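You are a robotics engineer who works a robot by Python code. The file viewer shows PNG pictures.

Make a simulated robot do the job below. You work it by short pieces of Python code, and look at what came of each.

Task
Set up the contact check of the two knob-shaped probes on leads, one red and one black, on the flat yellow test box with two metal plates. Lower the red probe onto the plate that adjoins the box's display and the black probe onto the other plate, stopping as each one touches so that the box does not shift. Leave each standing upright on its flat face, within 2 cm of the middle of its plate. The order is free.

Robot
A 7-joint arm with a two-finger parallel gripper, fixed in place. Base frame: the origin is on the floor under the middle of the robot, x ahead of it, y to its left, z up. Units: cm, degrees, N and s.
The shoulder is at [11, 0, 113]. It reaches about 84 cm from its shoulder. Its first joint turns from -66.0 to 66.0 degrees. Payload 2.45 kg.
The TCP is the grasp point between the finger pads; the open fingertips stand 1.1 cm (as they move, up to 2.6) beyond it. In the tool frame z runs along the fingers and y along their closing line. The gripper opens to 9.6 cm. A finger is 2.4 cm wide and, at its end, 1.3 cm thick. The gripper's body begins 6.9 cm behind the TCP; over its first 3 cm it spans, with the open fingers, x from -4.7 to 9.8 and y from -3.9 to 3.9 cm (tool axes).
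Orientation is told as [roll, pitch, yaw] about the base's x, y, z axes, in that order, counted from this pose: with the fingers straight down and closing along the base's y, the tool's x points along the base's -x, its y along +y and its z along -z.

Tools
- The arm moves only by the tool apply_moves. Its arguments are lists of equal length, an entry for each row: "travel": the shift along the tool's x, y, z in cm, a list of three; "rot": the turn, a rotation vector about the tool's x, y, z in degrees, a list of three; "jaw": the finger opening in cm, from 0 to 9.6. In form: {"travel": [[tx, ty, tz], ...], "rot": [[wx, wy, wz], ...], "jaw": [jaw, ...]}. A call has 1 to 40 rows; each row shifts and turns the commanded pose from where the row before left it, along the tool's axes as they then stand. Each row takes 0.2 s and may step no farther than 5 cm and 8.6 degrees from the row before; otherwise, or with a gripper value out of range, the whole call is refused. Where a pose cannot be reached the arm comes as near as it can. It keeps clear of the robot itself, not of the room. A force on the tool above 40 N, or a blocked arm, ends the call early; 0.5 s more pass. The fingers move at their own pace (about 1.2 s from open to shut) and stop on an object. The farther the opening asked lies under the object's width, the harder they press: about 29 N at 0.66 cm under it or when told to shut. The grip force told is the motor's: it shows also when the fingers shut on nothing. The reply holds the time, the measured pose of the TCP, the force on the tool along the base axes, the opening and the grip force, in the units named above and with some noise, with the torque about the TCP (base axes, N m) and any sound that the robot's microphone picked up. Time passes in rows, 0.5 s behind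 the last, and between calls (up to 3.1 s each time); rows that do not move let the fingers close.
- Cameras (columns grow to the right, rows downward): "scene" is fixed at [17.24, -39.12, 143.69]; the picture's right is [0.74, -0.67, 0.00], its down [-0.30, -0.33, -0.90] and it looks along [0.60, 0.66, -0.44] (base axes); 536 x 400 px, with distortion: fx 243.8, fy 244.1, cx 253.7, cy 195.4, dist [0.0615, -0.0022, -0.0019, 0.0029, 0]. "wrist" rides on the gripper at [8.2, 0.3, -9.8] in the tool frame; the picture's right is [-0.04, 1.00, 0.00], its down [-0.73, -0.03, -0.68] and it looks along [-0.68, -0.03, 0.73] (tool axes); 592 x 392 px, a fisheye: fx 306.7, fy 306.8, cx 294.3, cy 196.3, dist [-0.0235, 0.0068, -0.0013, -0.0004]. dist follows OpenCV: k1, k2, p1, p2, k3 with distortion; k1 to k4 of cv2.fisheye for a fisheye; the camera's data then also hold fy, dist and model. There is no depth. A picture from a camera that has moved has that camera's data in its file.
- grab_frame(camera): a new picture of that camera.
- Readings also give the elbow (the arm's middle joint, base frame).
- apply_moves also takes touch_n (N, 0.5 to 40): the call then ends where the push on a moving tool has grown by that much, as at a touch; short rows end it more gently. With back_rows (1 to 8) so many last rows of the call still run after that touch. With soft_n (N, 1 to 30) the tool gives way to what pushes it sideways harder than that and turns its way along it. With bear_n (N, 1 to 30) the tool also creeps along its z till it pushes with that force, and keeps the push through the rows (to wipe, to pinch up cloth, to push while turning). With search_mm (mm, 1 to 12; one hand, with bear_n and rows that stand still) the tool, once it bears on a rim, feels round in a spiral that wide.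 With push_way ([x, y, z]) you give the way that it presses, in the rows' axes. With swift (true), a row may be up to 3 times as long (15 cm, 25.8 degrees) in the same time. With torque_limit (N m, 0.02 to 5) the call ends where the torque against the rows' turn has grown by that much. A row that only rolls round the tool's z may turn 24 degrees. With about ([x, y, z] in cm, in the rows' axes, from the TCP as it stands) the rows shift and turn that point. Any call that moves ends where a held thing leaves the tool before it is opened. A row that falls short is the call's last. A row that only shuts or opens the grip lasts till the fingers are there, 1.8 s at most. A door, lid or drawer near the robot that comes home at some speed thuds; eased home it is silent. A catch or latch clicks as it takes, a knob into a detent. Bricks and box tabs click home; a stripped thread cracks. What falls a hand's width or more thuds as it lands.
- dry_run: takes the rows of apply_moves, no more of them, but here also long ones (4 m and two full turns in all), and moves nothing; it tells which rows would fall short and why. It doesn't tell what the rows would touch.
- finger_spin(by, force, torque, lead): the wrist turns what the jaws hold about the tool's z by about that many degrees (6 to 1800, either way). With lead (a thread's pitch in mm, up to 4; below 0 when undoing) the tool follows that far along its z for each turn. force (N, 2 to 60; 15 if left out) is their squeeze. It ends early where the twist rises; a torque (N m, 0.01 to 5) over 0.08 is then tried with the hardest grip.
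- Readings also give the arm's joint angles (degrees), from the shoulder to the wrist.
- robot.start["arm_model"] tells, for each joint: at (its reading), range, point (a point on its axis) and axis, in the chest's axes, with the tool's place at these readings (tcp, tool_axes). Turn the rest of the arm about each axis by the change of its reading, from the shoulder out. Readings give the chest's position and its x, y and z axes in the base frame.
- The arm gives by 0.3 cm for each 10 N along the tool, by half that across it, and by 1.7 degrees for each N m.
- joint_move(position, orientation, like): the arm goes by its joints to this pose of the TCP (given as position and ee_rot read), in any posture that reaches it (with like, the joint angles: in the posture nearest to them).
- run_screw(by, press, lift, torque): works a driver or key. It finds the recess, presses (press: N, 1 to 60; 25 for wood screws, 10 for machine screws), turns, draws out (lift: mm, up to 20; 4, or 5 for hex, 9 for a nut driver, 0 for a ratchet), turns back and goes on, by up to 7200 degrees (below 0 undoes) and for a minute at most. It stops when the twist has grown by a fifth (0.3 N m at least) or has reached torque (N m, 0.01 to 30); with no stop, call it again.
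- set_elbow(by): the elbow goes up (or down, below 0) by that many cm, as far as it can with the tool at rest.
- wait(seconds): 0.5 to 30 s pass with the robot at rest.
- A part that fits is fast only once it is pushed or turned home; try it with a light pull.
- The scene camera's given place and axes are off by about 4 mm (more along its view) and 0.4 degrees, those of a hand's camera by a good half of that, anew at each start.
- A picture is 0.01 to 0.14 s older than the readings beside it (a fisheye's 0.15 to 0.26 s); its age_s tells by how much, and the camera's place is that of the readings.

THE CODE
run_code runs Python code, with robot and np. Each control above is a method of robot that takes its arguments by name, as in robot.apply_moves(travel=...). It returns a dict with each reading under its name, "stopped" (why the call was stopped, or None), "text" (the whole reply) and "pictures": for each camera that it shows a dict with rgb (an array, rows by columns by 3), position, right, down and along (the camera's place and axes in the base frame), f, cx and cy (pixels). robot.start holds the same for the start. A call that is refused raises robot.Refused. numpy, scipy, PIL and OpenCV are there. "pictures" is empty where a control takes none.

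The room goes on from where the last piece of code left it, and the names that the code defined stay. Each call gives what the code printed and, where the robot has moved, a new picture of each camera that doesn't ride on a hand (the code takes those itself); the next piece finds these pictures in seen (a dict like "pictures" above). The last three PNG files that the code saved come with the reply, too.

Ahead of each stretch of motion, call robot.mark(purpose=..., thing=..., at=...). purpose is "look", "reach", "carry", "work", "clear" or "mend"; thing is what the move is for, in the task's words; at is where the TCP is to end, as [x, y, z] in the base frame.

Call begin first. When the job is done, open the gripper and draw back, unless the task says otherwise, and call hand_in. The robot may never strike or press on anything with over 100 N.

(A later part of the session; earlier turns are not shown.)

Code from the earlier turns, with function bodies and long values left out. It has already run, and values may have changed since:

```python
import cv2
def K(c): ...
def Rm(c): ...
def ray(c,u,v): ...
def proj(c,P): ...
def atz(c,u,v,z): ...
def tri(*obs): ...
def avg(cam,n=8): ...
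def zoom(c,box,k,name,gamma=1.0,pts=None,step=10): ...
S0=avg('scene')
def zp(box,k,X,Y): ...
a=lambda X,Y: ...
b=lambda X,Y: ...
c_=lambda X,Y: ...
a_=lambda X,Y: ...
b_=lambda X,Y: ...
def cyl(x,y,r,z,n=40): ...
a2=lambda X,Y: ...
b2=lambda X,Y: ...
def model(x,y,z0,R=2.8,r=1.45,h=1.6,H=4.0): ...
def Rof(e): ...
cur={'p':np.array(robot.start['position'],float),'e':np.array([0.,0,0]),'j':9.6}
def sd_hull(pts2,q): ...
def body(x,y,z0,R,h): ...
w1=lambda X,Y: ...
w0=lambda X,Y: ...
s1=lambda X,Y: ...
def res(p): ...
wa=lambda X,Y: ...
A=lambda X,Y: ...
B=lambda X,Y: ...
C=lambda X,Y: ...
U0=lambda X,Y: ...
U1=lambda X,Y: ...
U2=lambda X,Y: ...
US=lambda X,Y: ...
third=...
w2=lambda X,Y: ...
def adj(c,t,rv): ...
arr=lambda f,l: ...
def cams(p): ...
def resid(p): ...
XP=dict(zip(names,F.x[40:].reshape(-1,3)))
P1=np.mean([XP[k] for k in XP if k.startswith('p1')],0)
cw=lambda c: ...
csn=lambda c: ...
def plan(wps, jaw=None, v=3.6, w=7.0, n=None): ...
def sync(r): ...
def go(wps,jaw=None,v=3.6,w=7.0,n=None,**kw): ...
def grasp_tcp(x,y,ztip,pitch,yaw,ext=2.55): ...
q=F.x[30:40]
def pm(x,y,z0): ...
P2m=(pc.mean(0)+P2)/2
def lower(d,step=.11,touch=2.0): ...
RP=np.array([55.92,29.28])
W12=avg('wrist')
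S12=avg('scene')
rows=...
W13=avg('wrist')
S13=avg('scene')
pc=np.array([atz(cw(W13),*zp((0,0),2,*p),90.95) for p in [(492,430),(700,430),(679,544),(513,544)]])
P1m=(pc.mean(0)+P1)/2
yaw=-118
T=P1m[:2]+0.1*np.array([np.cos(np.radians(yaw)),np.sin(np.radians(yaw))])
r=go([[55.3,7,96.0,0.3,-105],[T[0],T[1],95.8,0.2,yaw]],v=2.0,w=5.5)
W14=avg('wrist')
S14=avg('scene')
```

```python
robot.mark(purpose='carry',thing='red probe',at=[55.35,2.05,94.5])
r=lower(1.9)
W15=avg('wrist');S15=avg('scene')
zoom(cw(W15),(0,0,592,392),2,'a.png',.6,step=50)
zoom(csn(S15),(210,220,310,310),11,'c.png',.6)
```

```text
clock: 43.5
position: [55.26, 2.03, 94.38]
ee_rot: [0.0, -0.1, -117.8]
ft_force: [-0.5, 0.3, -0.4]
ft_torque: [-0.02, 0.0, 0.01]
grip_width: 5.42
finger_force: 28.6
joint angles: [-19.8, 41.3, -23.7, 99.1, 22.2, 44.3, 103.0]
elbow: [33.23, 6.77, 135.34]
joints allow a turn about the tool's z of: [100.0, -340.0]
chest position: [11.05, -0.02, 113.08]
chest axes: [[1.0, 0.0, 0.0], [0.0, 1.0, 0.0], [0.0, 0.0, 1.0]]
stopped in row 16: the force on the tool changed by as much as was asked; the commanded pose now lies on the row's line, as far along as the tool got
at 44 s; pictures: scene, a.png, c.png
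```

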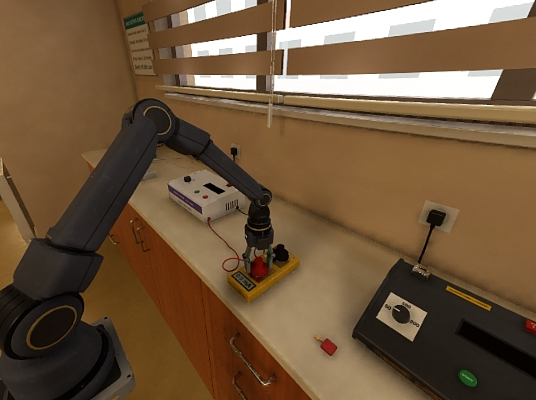

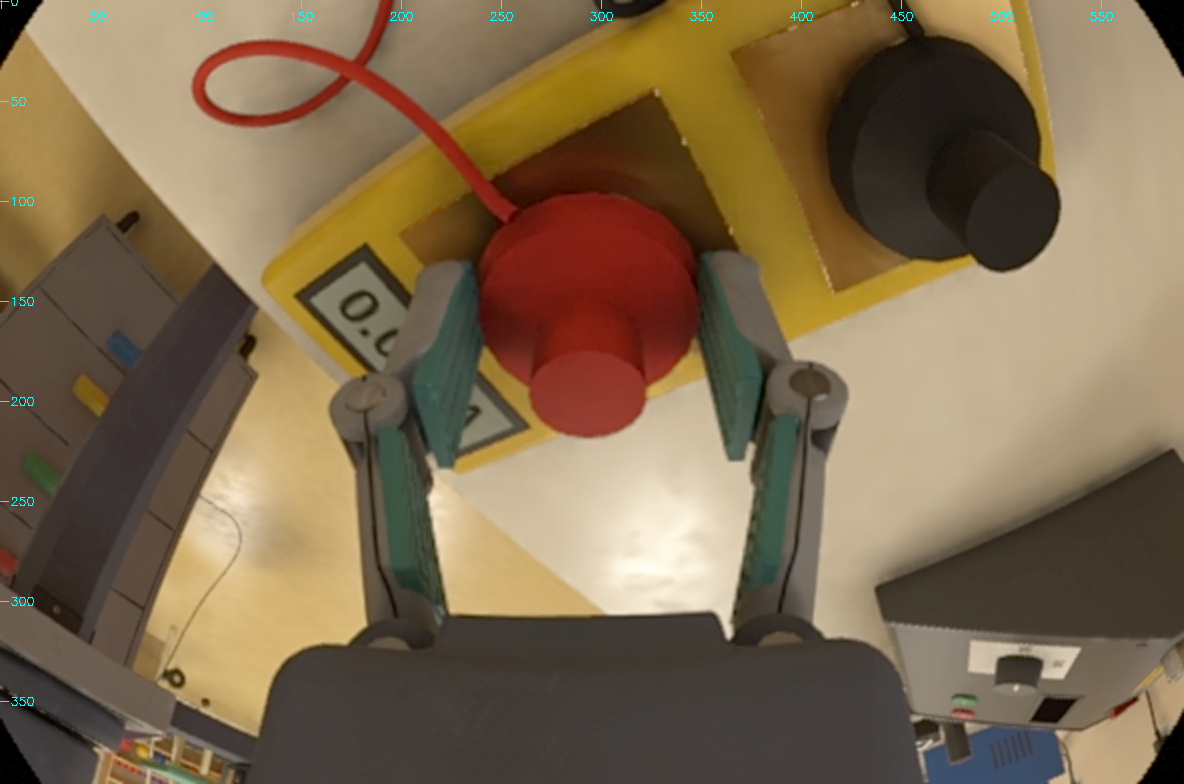

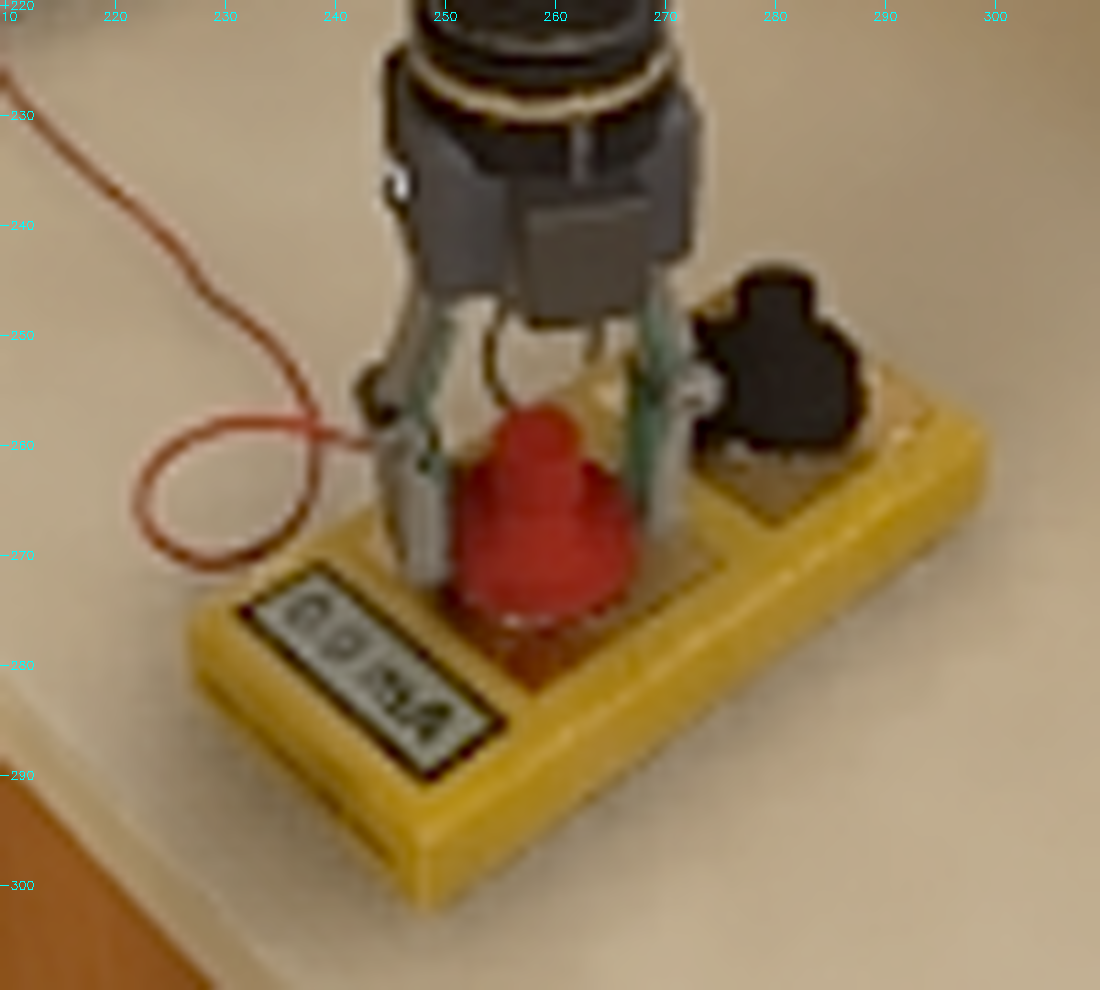

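```python
robot.mark(purpose='clear',thing='red probe',at=[54.5,7,108])
r=robot.apply_moves(travel=[[0,0,0]],rot=[[0,0,0]],jaw=[7.0]); cur['j']=7.0; sync(r); print(r['grip_width'],r['finger_force'])
r=go([[cur['p'][0],cur['p'][1],99,0,-117.8],[54.5,7,108,0,-117.8]],v=3.0)
W16=avg('wrist');S16=avg('scene')
M=np.vstack([pm(*P1m[:2],91.15),pm(*P2m[:2],91.15)])
zoom(cw(W16),(170,40,470,240),4,'a.png',.6,M)
zoom(csn(S16),(210,220,310,310),11,'c.png',.6,np.array([XP[k] for k in third]))
g=lambda c:cv2.cvtColor(c['rgb'][276:304,226:256],cv2.COLOR_RGB2GRAY).astype(np.float32)
print('box shift px',cv2.phaseCorrelate(g(S0),g(S16)))
```

```text
6.97 0.0
clock: 46.8
position: [54.57, 6.81, 108.02]
ee_rot: [0.2, 0.4, -117.7]
ft_force: [0.3, 0.3, -0.8]
ft_torque: [-0.01, 0.05, 0.03]
grip_width: 6.97
finger_force: 0.0
joint angles: [-29.6, 27.7, -28.6, 92.3, 14.7, 63.4, 115.1]
elbow: [26.78, 7.04, 140.57]
joints allow a turn about the tool's z of: [90.0, -350.0]
chest position: [11.05, -0.02, 113.08]
chest axes: [[1.0, 0.0, 0.0], [0.0, 1.0, 0.0], [0.0, 0.0, 1.0]]
box shift px ((0.13960246674504617, 0.3640209856681338), 0.6800550587972005)
at 47 s; pictures: scene, a.png, c.png
```

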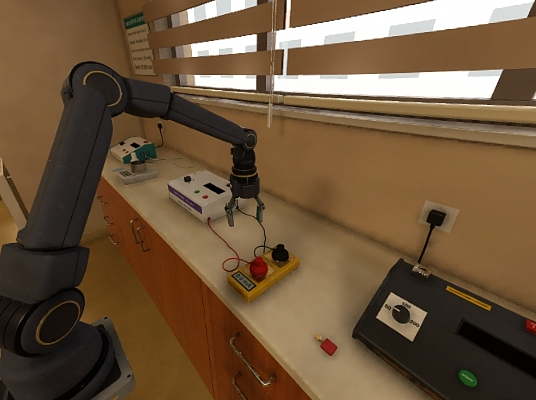

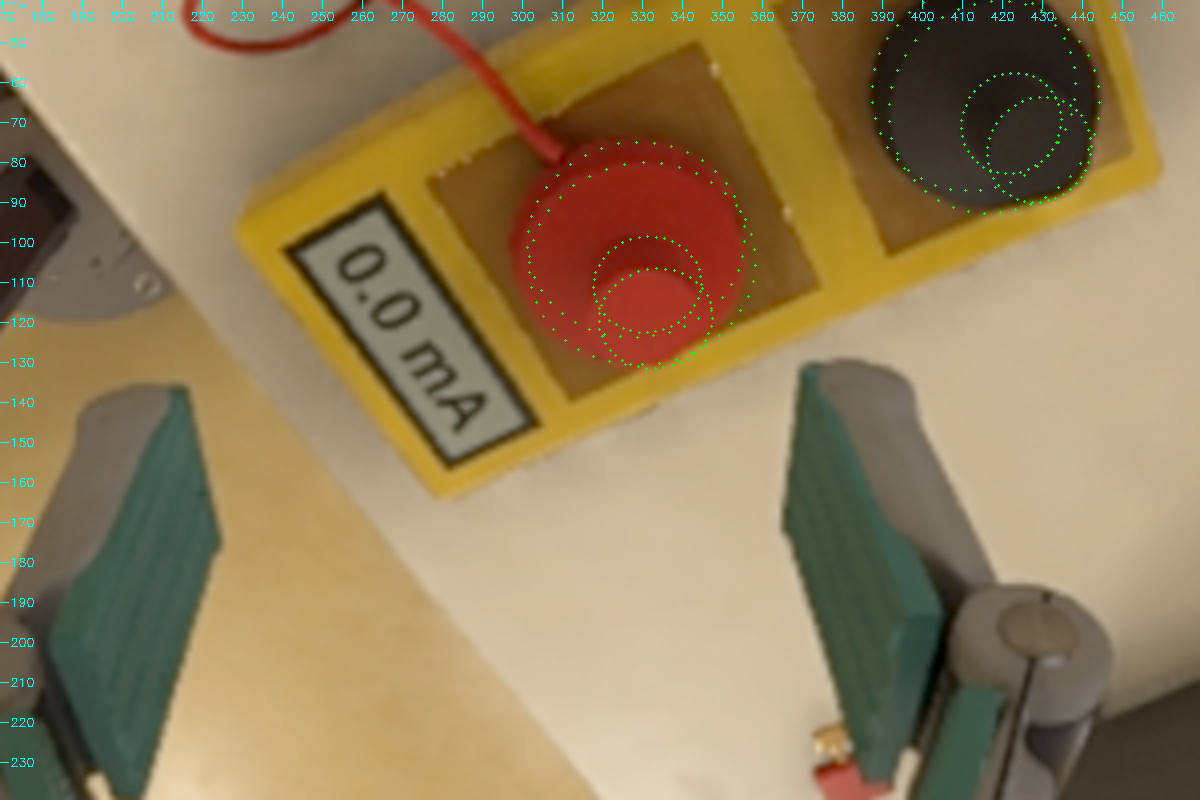

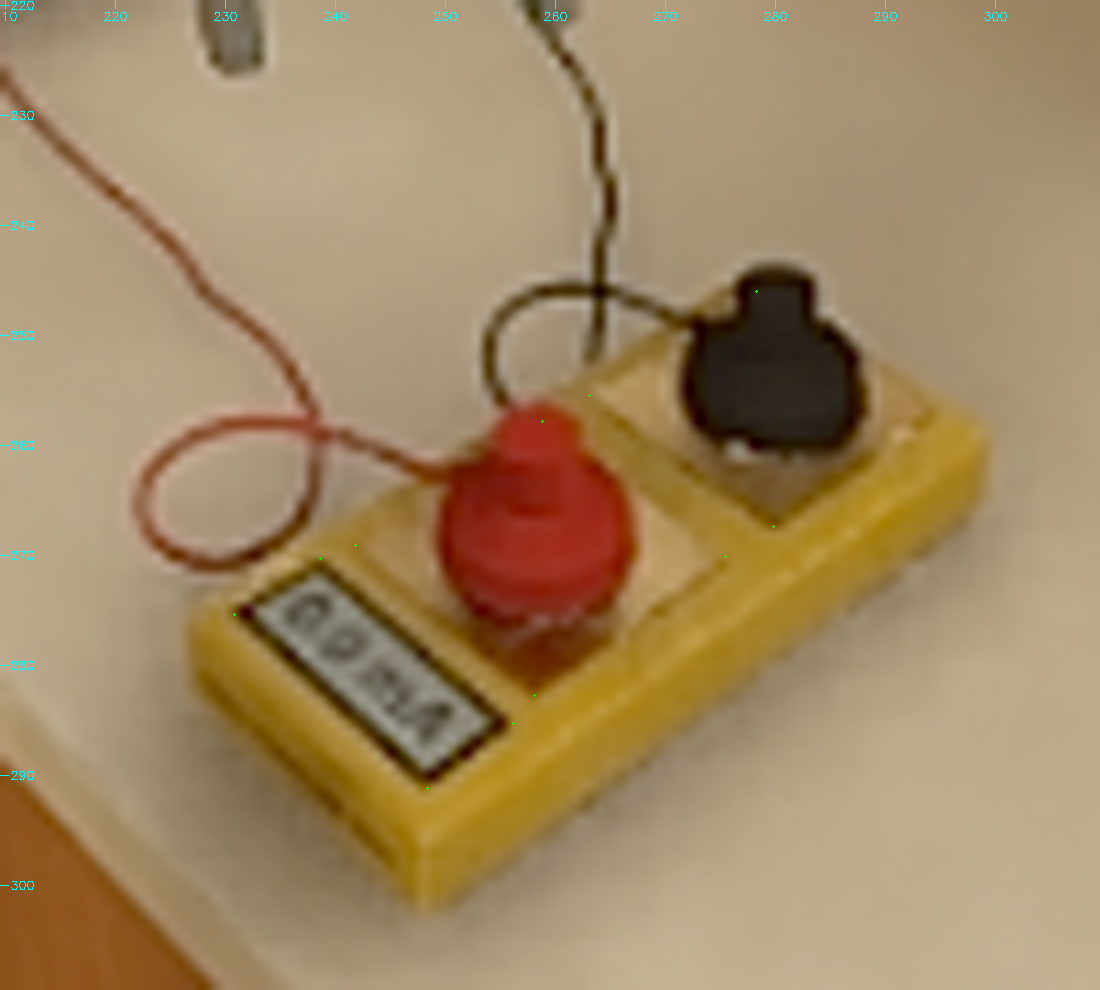

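Request:
hand_in()

```text
Handed in.
```

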